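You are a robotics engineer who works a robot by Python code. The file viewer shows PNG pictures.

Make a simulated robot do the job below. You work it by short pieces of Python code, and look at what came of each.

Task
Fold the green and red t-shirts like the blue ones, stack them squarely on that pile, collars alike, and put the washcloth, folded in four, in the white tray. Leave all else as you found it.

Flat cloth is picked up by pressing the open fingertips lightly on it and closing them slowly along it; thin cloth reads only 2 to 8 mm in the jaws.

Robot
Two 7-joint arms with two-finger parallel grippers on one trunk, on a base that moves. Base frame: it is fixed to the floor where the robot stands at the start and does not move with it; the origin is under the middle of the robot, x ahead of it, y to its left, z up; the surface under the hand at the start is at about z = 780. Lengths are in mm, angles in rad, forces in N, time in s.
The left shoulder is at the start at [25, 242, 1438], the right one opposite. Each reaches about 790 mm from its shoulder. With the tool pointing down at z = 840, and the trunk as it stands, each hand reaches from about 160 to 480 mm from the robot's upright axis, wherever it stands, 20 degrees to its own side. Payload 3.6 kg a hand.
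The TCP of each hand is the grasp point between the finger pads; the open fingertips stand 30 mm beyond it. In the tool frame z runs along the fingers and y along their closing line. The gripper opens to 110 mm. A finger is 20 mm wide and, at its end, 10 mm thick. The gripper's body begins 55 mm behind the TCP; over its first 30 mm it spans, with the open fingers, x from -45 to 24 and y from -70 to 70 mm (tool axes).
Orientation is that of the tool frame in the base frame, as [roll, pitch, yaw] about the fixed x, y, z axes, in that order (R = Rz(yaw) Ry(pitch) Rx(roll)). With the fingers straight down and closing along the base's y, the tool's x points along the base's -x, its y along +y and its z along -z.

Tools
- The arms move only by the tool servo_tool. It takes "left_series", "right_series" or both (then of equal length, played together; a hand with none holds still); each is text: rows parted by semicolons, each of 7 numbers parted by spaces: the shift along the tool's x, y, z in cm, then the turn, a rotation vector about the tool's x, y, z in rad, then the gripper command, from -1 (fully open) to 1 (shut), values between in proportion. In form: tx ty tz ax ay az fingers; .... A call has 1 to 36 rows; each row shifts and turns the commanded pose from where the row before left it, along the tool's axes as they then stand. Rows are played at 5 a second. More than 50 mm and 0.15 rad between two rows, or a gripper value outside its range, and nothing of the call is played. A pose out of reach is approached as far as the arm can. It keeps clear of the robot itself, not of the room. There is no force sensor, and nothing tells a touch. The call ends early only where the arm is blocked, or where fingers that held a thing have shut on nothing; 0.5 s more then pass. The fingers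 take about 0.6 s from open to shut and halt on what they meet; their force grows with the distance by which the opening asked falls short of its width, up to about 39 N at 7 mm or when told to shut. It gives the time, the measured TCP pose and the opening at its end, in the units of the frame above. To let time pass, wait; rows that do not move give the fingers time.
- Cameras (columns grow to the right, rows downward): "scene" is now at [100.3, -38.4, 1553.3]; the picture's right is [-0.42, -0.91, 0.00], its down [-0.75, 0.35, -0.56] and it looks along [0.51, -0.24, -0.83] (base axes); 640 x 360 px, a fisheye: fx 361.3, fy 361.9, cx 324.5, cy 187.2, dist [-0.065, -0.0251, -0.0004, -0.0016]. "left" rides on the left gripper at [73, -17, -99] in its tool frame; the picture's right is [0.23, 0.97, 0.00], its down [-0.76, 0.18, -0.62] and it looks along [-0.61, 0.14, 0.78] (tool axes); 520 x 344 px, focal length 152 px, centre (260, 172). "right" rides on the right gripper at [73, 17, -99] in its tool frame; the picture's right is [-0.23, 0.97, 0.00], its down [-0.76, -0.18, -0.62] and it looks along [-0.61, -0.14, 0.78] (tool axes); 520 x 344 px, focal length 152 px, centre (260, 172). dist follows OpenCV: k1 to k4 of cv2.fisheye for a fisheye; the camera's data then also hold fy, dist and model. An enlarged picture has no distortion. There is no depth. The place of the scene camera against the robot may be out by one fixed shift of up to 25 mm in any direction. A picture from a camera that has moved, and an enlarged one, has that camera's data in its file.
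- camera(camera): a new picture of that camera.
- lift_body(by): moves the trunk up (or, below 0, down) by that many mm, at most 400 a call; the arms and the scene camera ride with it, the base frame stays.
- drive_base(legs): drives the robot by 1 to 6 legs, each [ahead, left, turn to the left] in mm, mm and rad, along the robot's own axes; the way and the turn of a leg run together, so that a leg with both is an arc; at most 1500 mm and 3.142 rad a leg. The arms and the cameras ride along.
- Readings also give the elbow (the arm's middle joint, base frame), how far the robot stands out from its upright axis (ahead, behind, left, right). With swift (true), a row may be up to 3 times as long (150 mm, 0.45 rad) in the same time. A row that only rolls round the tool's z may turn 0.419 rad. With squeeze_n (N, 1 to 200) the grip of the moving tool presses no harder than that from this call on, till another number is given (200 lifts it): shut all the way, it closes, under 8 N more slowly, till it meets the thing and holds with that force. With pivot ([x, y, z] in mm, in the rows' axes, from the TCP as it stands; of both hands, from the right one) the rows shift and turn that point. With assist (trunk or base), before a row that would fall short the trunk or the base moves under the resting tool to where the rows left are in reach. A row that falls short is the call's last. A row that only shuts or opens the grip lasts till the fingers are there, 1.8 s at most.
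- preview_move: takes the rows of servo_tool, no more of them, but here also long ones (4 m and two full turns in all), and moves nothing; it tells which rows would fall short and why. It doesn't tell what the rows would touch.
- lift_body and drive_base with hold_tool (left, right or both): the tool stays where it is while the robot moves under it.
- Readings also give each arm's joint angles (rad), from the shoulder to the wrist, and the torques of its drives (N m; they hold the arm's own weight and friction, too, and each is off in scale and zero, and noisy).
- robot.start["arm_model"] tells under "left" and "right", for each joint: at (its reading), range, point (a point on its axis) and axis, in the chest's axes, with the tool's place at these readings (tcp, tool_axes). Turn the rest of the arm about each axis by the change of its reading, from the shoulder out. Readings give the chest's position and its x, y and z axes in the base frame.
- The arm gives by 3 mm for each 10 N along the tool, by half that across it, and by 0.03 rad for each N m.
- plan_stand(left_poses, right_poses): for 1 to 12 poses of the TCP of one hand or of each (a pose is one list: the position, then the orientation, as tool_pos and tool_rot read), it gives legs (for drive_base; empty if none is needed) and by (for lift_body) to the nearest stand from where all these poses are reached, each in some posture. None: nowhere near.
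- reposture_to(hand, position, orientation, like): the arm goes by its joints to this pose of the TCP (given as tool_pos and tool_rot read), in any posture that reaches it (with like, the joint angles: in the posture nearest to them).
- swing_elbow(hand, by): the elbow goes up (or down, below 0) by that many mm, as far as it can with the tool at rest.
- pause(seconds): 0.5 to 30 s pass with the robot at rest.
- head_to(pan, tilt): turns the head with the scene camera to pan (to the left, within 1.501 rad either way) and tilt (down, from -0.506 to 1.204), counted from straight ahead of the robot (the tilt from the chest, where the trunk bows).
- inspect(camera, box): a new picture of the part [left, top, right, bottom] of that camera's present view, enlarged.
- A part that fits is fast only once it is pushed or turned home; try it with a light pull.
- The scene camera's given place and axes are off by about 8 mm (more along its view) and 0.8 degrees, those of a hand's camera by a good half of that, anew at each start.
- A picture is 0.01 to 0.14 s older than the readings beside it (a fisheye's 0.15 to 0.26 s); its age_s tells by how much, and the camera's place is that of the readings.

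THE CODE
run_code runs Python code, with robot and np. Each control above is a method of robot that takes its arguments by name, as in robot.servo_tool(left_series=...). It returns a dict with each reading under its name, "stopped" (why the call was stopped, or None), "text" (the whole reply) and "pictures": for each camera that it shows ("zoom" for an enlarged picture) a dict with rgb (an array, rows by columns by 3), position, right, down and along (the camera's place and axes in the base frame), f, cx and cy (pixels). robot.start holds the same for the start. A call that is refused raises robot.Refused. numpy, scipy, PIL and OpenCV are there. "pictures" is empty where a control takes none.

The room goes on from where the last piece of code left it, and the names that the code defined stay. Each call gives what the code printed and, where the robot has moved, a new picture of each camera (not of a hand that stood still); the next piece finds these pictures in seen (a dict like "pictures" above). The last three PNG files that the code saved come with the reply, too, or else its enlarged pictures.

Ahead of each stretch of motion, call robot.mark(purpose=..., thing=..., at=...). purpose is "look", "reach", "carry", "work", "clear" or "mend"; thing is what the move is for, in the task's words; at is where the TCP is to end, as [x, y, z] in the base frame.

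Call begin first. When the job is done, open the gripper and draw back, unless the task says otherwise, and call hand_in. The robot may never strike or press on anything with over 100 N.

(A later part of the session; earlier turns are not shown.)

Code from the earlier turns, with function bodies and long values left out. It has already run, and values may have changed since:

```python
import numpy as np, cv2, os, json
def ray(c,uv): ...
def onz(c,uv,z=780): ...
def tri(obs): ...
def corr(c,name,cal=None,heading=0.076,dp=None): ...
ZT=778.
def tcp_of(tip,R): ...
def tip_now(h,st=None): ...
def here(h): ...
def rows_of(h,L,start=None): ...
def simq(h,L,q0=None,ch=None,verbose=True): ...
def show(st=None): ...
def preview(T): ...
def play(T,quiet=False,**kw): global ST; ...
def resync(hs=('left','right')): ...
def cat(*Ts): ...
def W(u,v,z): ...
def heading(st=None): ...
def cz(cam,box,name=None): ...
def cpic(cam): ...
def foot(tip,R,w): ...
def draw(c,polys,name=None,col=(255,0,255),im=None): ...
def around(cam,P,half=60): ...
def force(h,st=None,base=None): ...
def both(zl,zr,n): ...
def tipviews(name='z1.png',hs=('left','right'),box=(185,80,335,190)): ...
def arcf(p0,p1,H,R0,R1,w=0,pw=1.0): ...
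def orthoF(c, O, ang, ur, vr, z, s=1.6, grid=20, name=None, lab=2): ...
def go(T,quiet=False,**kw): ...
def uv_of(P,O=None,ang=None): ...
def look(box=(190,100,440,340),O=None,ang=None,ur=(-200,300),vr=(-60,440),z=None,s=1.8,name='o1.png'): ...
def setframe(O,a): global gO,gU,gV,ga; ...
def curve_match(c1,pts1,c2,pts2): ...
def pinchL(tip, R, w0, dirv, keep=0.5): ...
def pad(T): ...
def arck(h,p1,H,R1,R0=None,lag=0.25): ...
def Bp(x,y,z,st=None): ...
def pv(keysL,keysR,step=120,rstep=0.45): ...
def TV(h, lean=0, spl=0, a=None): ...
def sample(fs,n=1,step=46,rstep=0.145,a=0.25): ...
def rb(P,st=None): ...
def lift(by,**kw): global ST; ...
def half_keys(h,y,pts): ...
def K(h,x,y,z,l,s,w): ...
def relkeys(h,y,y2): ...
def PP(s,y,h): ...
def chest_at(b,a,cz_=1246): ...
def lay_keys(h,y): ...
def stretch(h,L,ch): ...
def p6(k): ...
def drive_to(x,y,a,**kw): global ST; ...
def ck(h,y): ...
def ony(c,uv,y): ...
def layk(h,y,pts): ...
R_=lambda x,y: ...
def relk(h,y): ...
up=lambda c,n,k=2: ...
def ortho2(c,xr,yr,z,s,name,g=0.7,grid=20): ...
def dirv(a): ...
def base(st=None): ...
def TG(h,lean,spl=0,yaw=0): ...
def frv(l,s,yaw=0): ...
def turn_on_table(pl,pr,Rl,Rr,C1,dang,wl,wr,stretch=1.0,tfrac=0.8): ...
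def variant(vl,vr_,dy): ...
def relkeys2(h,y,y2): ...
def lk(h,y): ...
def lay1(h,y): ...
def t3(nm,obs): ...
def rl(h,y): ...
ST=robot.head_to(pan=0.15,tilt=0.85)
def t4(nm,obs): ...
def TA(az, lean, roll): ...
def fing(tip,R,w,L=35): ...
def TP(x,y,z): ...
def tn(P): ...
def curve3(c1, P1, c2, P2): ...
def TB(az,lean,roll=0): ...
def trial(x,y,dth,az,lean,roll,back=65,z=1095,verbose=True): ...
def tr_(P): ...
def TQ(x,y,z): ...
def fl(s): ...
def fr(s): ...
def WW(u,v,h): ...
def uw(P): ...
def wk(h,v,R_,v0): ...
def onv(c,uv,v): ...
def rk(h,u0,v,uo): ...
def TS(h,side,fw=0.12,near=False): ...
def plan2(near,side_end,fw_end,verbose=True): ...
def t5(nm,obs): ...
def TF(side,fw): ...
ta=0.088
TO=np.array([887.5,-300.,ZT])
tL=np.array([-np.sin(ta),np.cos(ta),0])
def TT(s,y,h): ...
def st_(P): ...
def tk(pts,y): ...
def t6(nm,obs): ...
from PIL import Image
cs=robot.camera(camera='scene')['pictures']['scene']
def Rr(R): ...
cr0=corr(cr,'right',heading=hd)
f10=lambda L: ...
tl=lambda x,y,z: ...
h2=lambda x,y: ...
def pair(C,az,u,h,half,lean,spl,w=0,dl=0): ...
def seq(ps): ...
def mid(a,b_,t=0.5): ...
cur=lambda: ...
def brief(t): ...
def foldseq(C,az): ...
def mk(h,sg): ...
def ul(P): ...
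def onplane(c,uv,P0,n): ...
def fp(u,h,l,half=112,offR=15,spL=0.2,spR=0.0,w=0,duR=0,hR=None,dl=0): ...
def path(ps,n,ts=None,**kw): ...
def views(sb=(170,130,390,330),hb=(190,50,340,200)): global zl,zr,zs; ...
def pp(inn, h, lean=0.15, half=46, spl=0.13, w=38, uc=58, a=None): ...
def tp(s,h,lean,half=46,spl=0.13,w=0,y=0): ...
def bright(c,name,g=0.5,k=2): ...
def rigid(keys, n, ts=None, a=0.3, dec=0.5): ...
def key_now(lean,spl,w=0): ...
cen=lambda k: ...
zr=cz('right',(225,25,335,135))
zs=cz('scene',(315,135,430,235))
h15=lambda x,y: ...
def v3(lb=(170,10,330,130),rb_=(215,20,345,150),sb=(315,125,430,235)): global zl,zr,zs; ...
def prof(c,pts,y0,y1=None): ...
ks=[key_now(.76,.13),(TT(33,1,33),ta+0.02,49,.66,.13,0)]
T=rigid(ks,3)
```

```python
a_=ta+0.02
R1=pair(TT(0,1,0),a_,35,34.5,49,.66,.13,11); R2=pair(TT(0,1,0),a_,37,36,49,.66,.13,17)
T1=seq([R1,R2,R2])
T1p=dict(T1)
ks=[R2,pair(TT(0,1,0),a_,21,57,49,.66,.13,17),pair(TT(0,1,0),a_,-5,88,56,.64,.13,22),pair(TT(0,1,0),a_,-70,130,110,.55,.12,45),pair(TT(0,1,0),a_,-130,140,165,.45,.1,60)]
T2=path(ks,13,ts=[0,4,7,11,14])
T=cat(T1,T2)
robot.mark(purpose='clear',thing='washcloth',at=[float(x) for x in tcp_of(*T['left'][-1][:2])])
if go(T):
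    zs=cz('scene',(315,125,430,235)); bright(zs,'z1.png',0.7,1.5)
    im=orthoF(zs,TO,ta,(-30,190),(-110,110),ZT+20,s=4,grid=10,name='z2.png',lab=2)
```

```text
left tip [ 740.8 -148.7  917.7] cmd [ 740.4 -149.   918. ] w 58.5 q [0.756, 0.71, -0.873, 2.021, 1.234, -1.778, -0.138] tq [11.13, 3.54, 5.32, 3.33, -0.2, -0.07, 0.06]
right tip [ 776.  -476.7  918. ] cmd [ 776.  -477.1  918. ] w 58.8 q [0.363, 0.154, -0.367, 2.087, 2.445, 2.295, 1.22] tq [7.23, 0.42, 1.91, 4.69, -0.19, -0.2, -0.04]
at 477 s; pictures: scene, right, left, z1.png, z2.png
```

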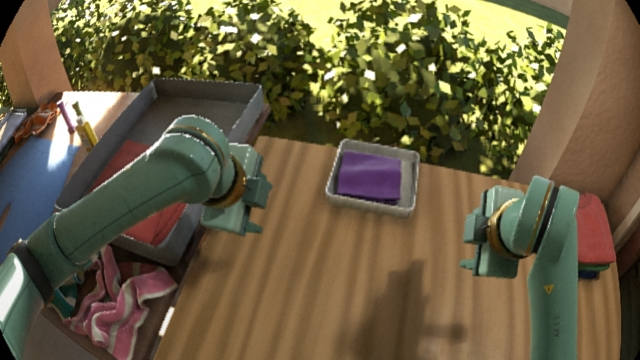

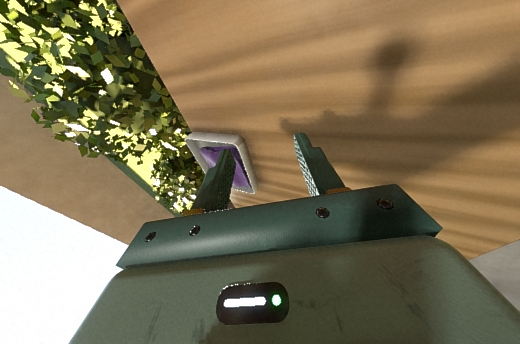

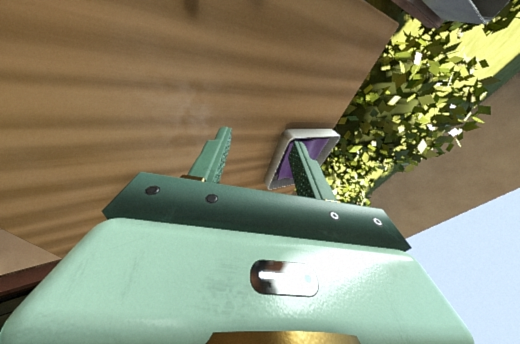

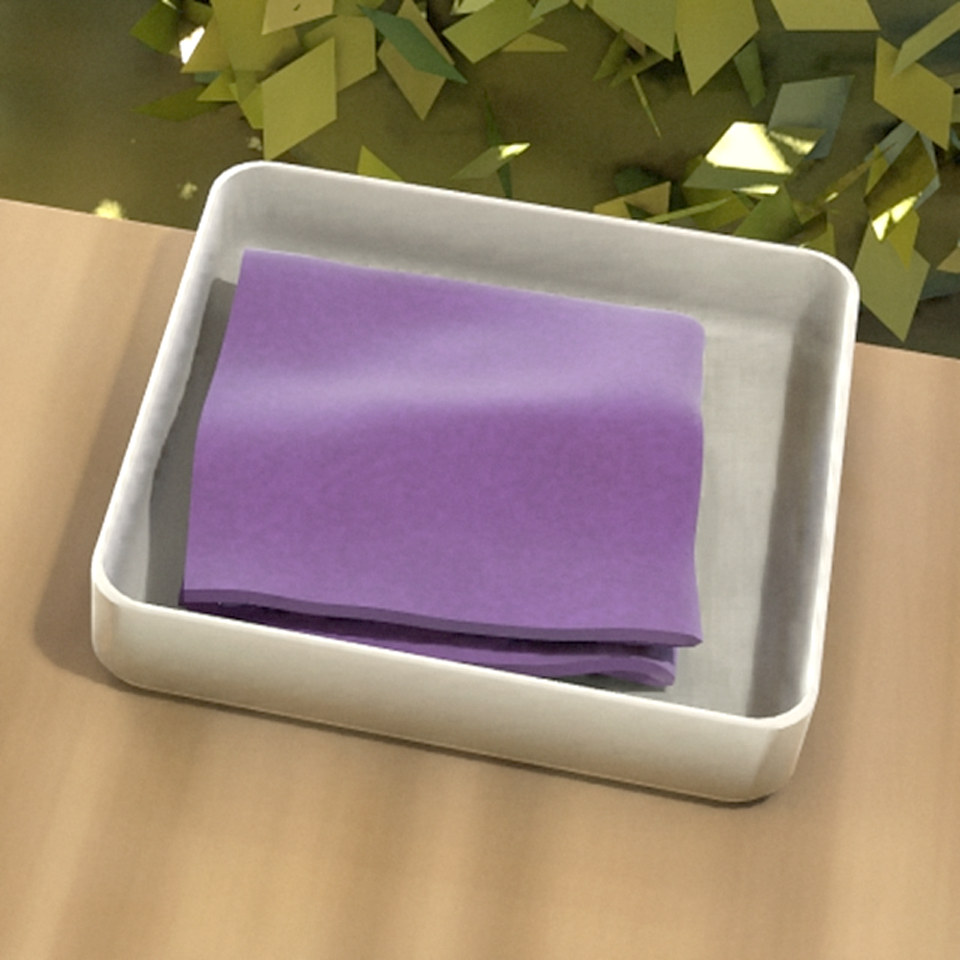

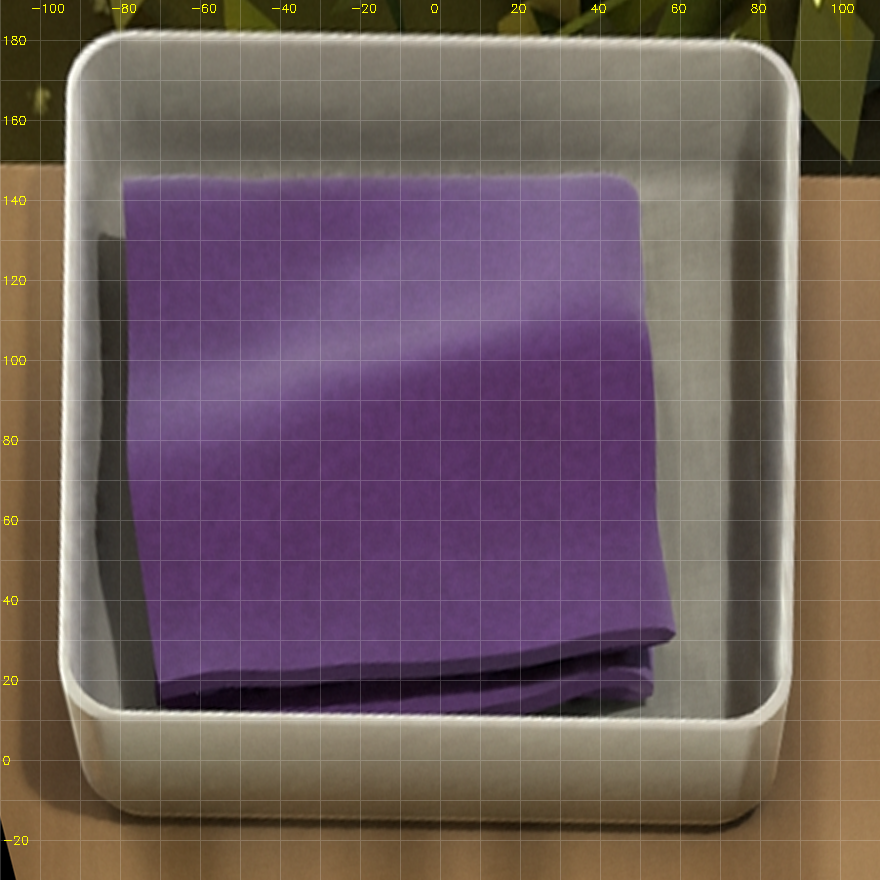

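```python
c_now=robot.camera(camera='scene')['pictures']['scene']; c_st=robot.start['pictures']['scene']
Image.fromarray(np.vstack([c_st['rgb'],c_now['rgb']])).resize((1120,1260),Image.LANCZOS).save('a1.png')
zp=cz('scene',(525,175,635,295)); bright(zp,'a2.png',0.75,1.3)
print(ST['left_width'],ST['right_width'],tip_now('left',ST).round(),tip_now('right',ST).round())
```

```text
58.5 58.8 [ 741. -149.  918.] [ 776. -477.  918.]
at 477 s; pictures: a1.png, a2.png
```

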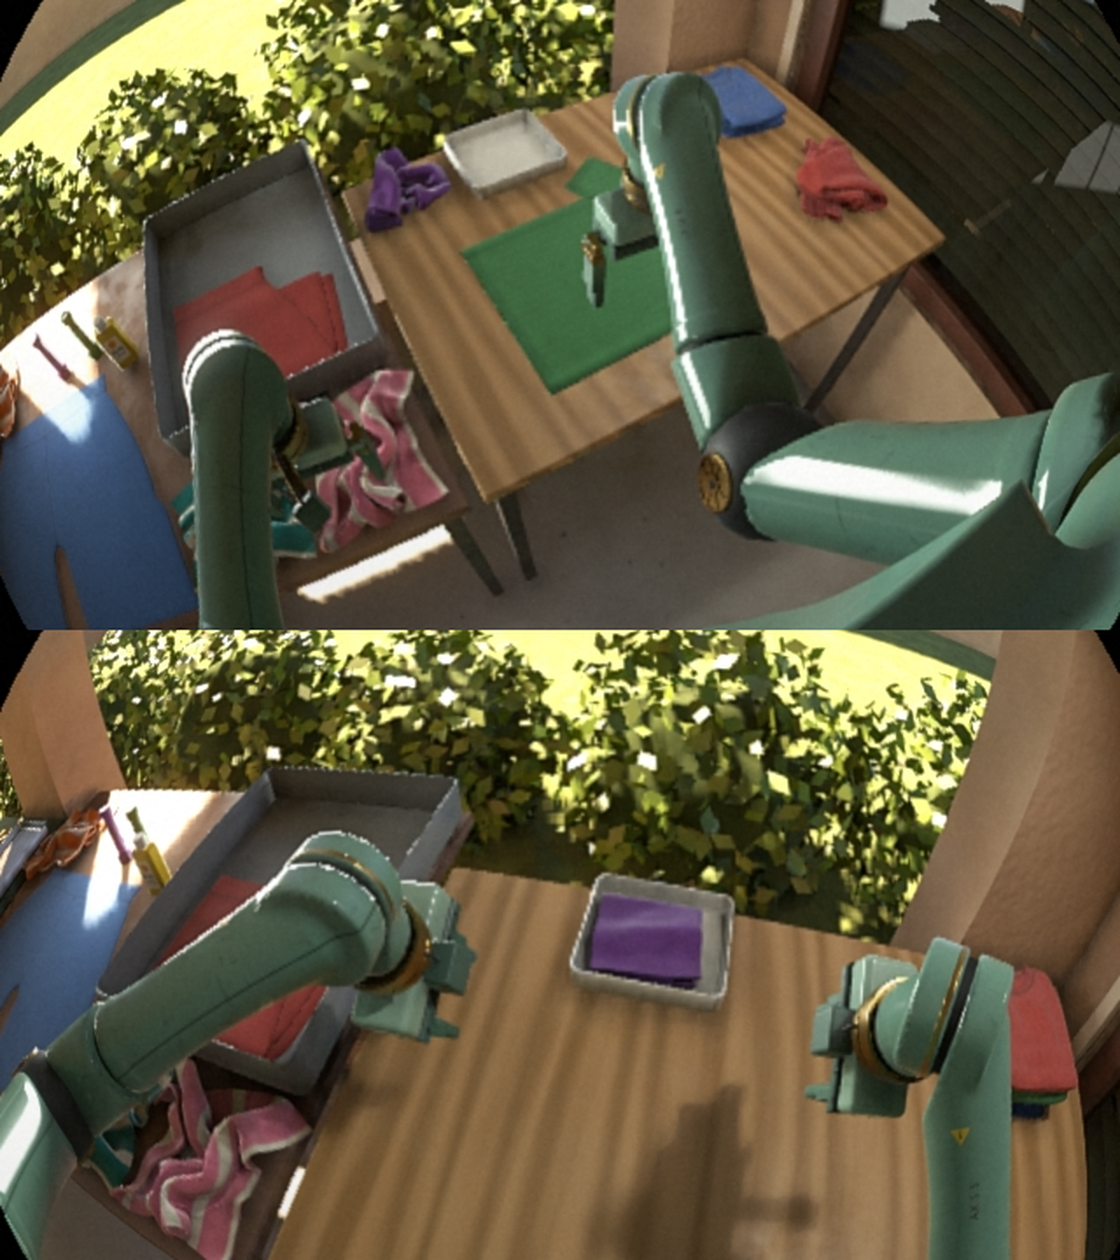

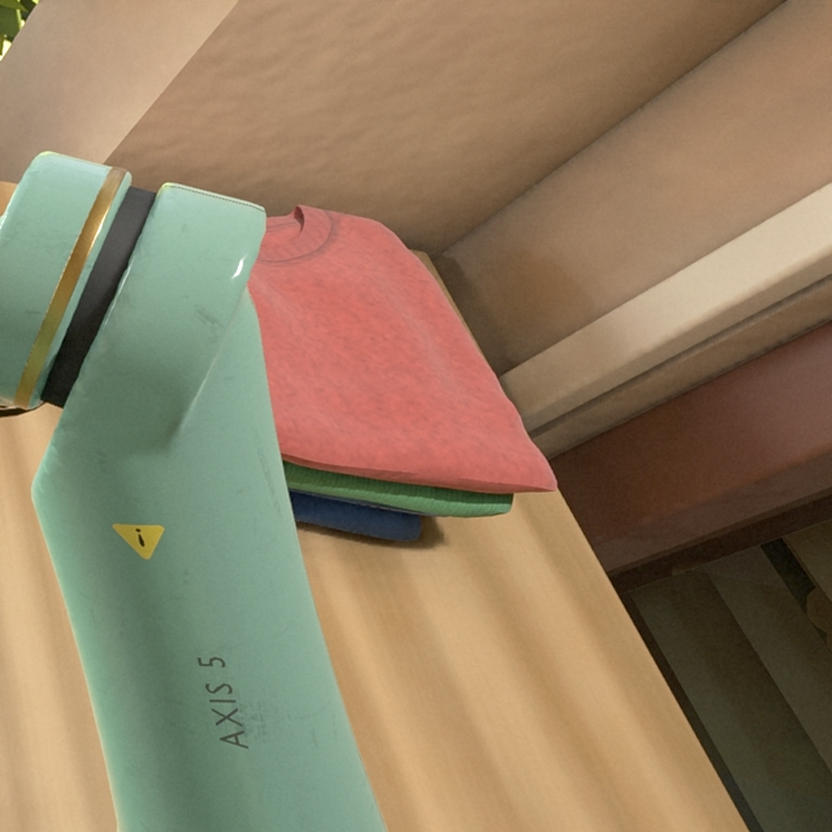

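```python
c1=corr(cs,'scene',heading=0.111); c2=cr0
h13=lambda x,y:(x/1.3,y/1.3)
for nm,a,b_ in(('red',(1171,493),(555,490)),('green',(1159,508),(512,503)),('blue',(1136,524),(421,528))):
    P,r=tri([(c1,h2(*a)),(zp,h13(*b_))]); print(nm,P.round(),np.round(r,1),[onz(zp,h13(*b_),z).round()[:2].tolist() for z in(790,810,830,850)])
for nm,p in(('red',(316,209)),('green',(322,190)),('blue',(312,158))): print(nm,'far-left from low camera',ray(c2,h2(*p)).round(3))
for nm,a,b_ in(('red',(1018,353),(316,209)),('green',(1009,363),(322,190)),('blue',(1008,385),(312,160))):
    P,r=tri([(c1,h2(*a)),(c2,h2(*b_))]); print(nm,'far-left',P.round(),np.round(r,1))
```

```text
red [ 866. -888.  842.] [2. 2.] [[907.0, -944.0], [891.0, -923.0], [875.0, -902.0], [859.0, -882.0]]
green [ 867. -888.  816.] [2.5 2.5] [[890.0, -917.0], [874.0, -897.0], [859.0, -877.0], [843.0, -857.0]]
blue [ 909. -925.  715.] [2.4 2.4] [[855.0, -861.0], [841.0, -843.0], [827.0, -825.0], [813.0, -807.0]]
red far-left from low camera [ 0.942 -0.259 -0.212]
green far-left from low camera [ 0.934 -0.246 -0.26 ]
blue far-left from low camera [ 0.909 -0.263 -0.322]
red far-left [1008. -691.  852.] [2.9 2.9]
green far-left [1016. -689.  827.] [1.8 1.8]
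blue far-left [1012. -699.  797.] [2. 2.]
at 477 s; pictures: none, as the robot has not moved
```

Request:
hand_in()

```text
Handed in.
```

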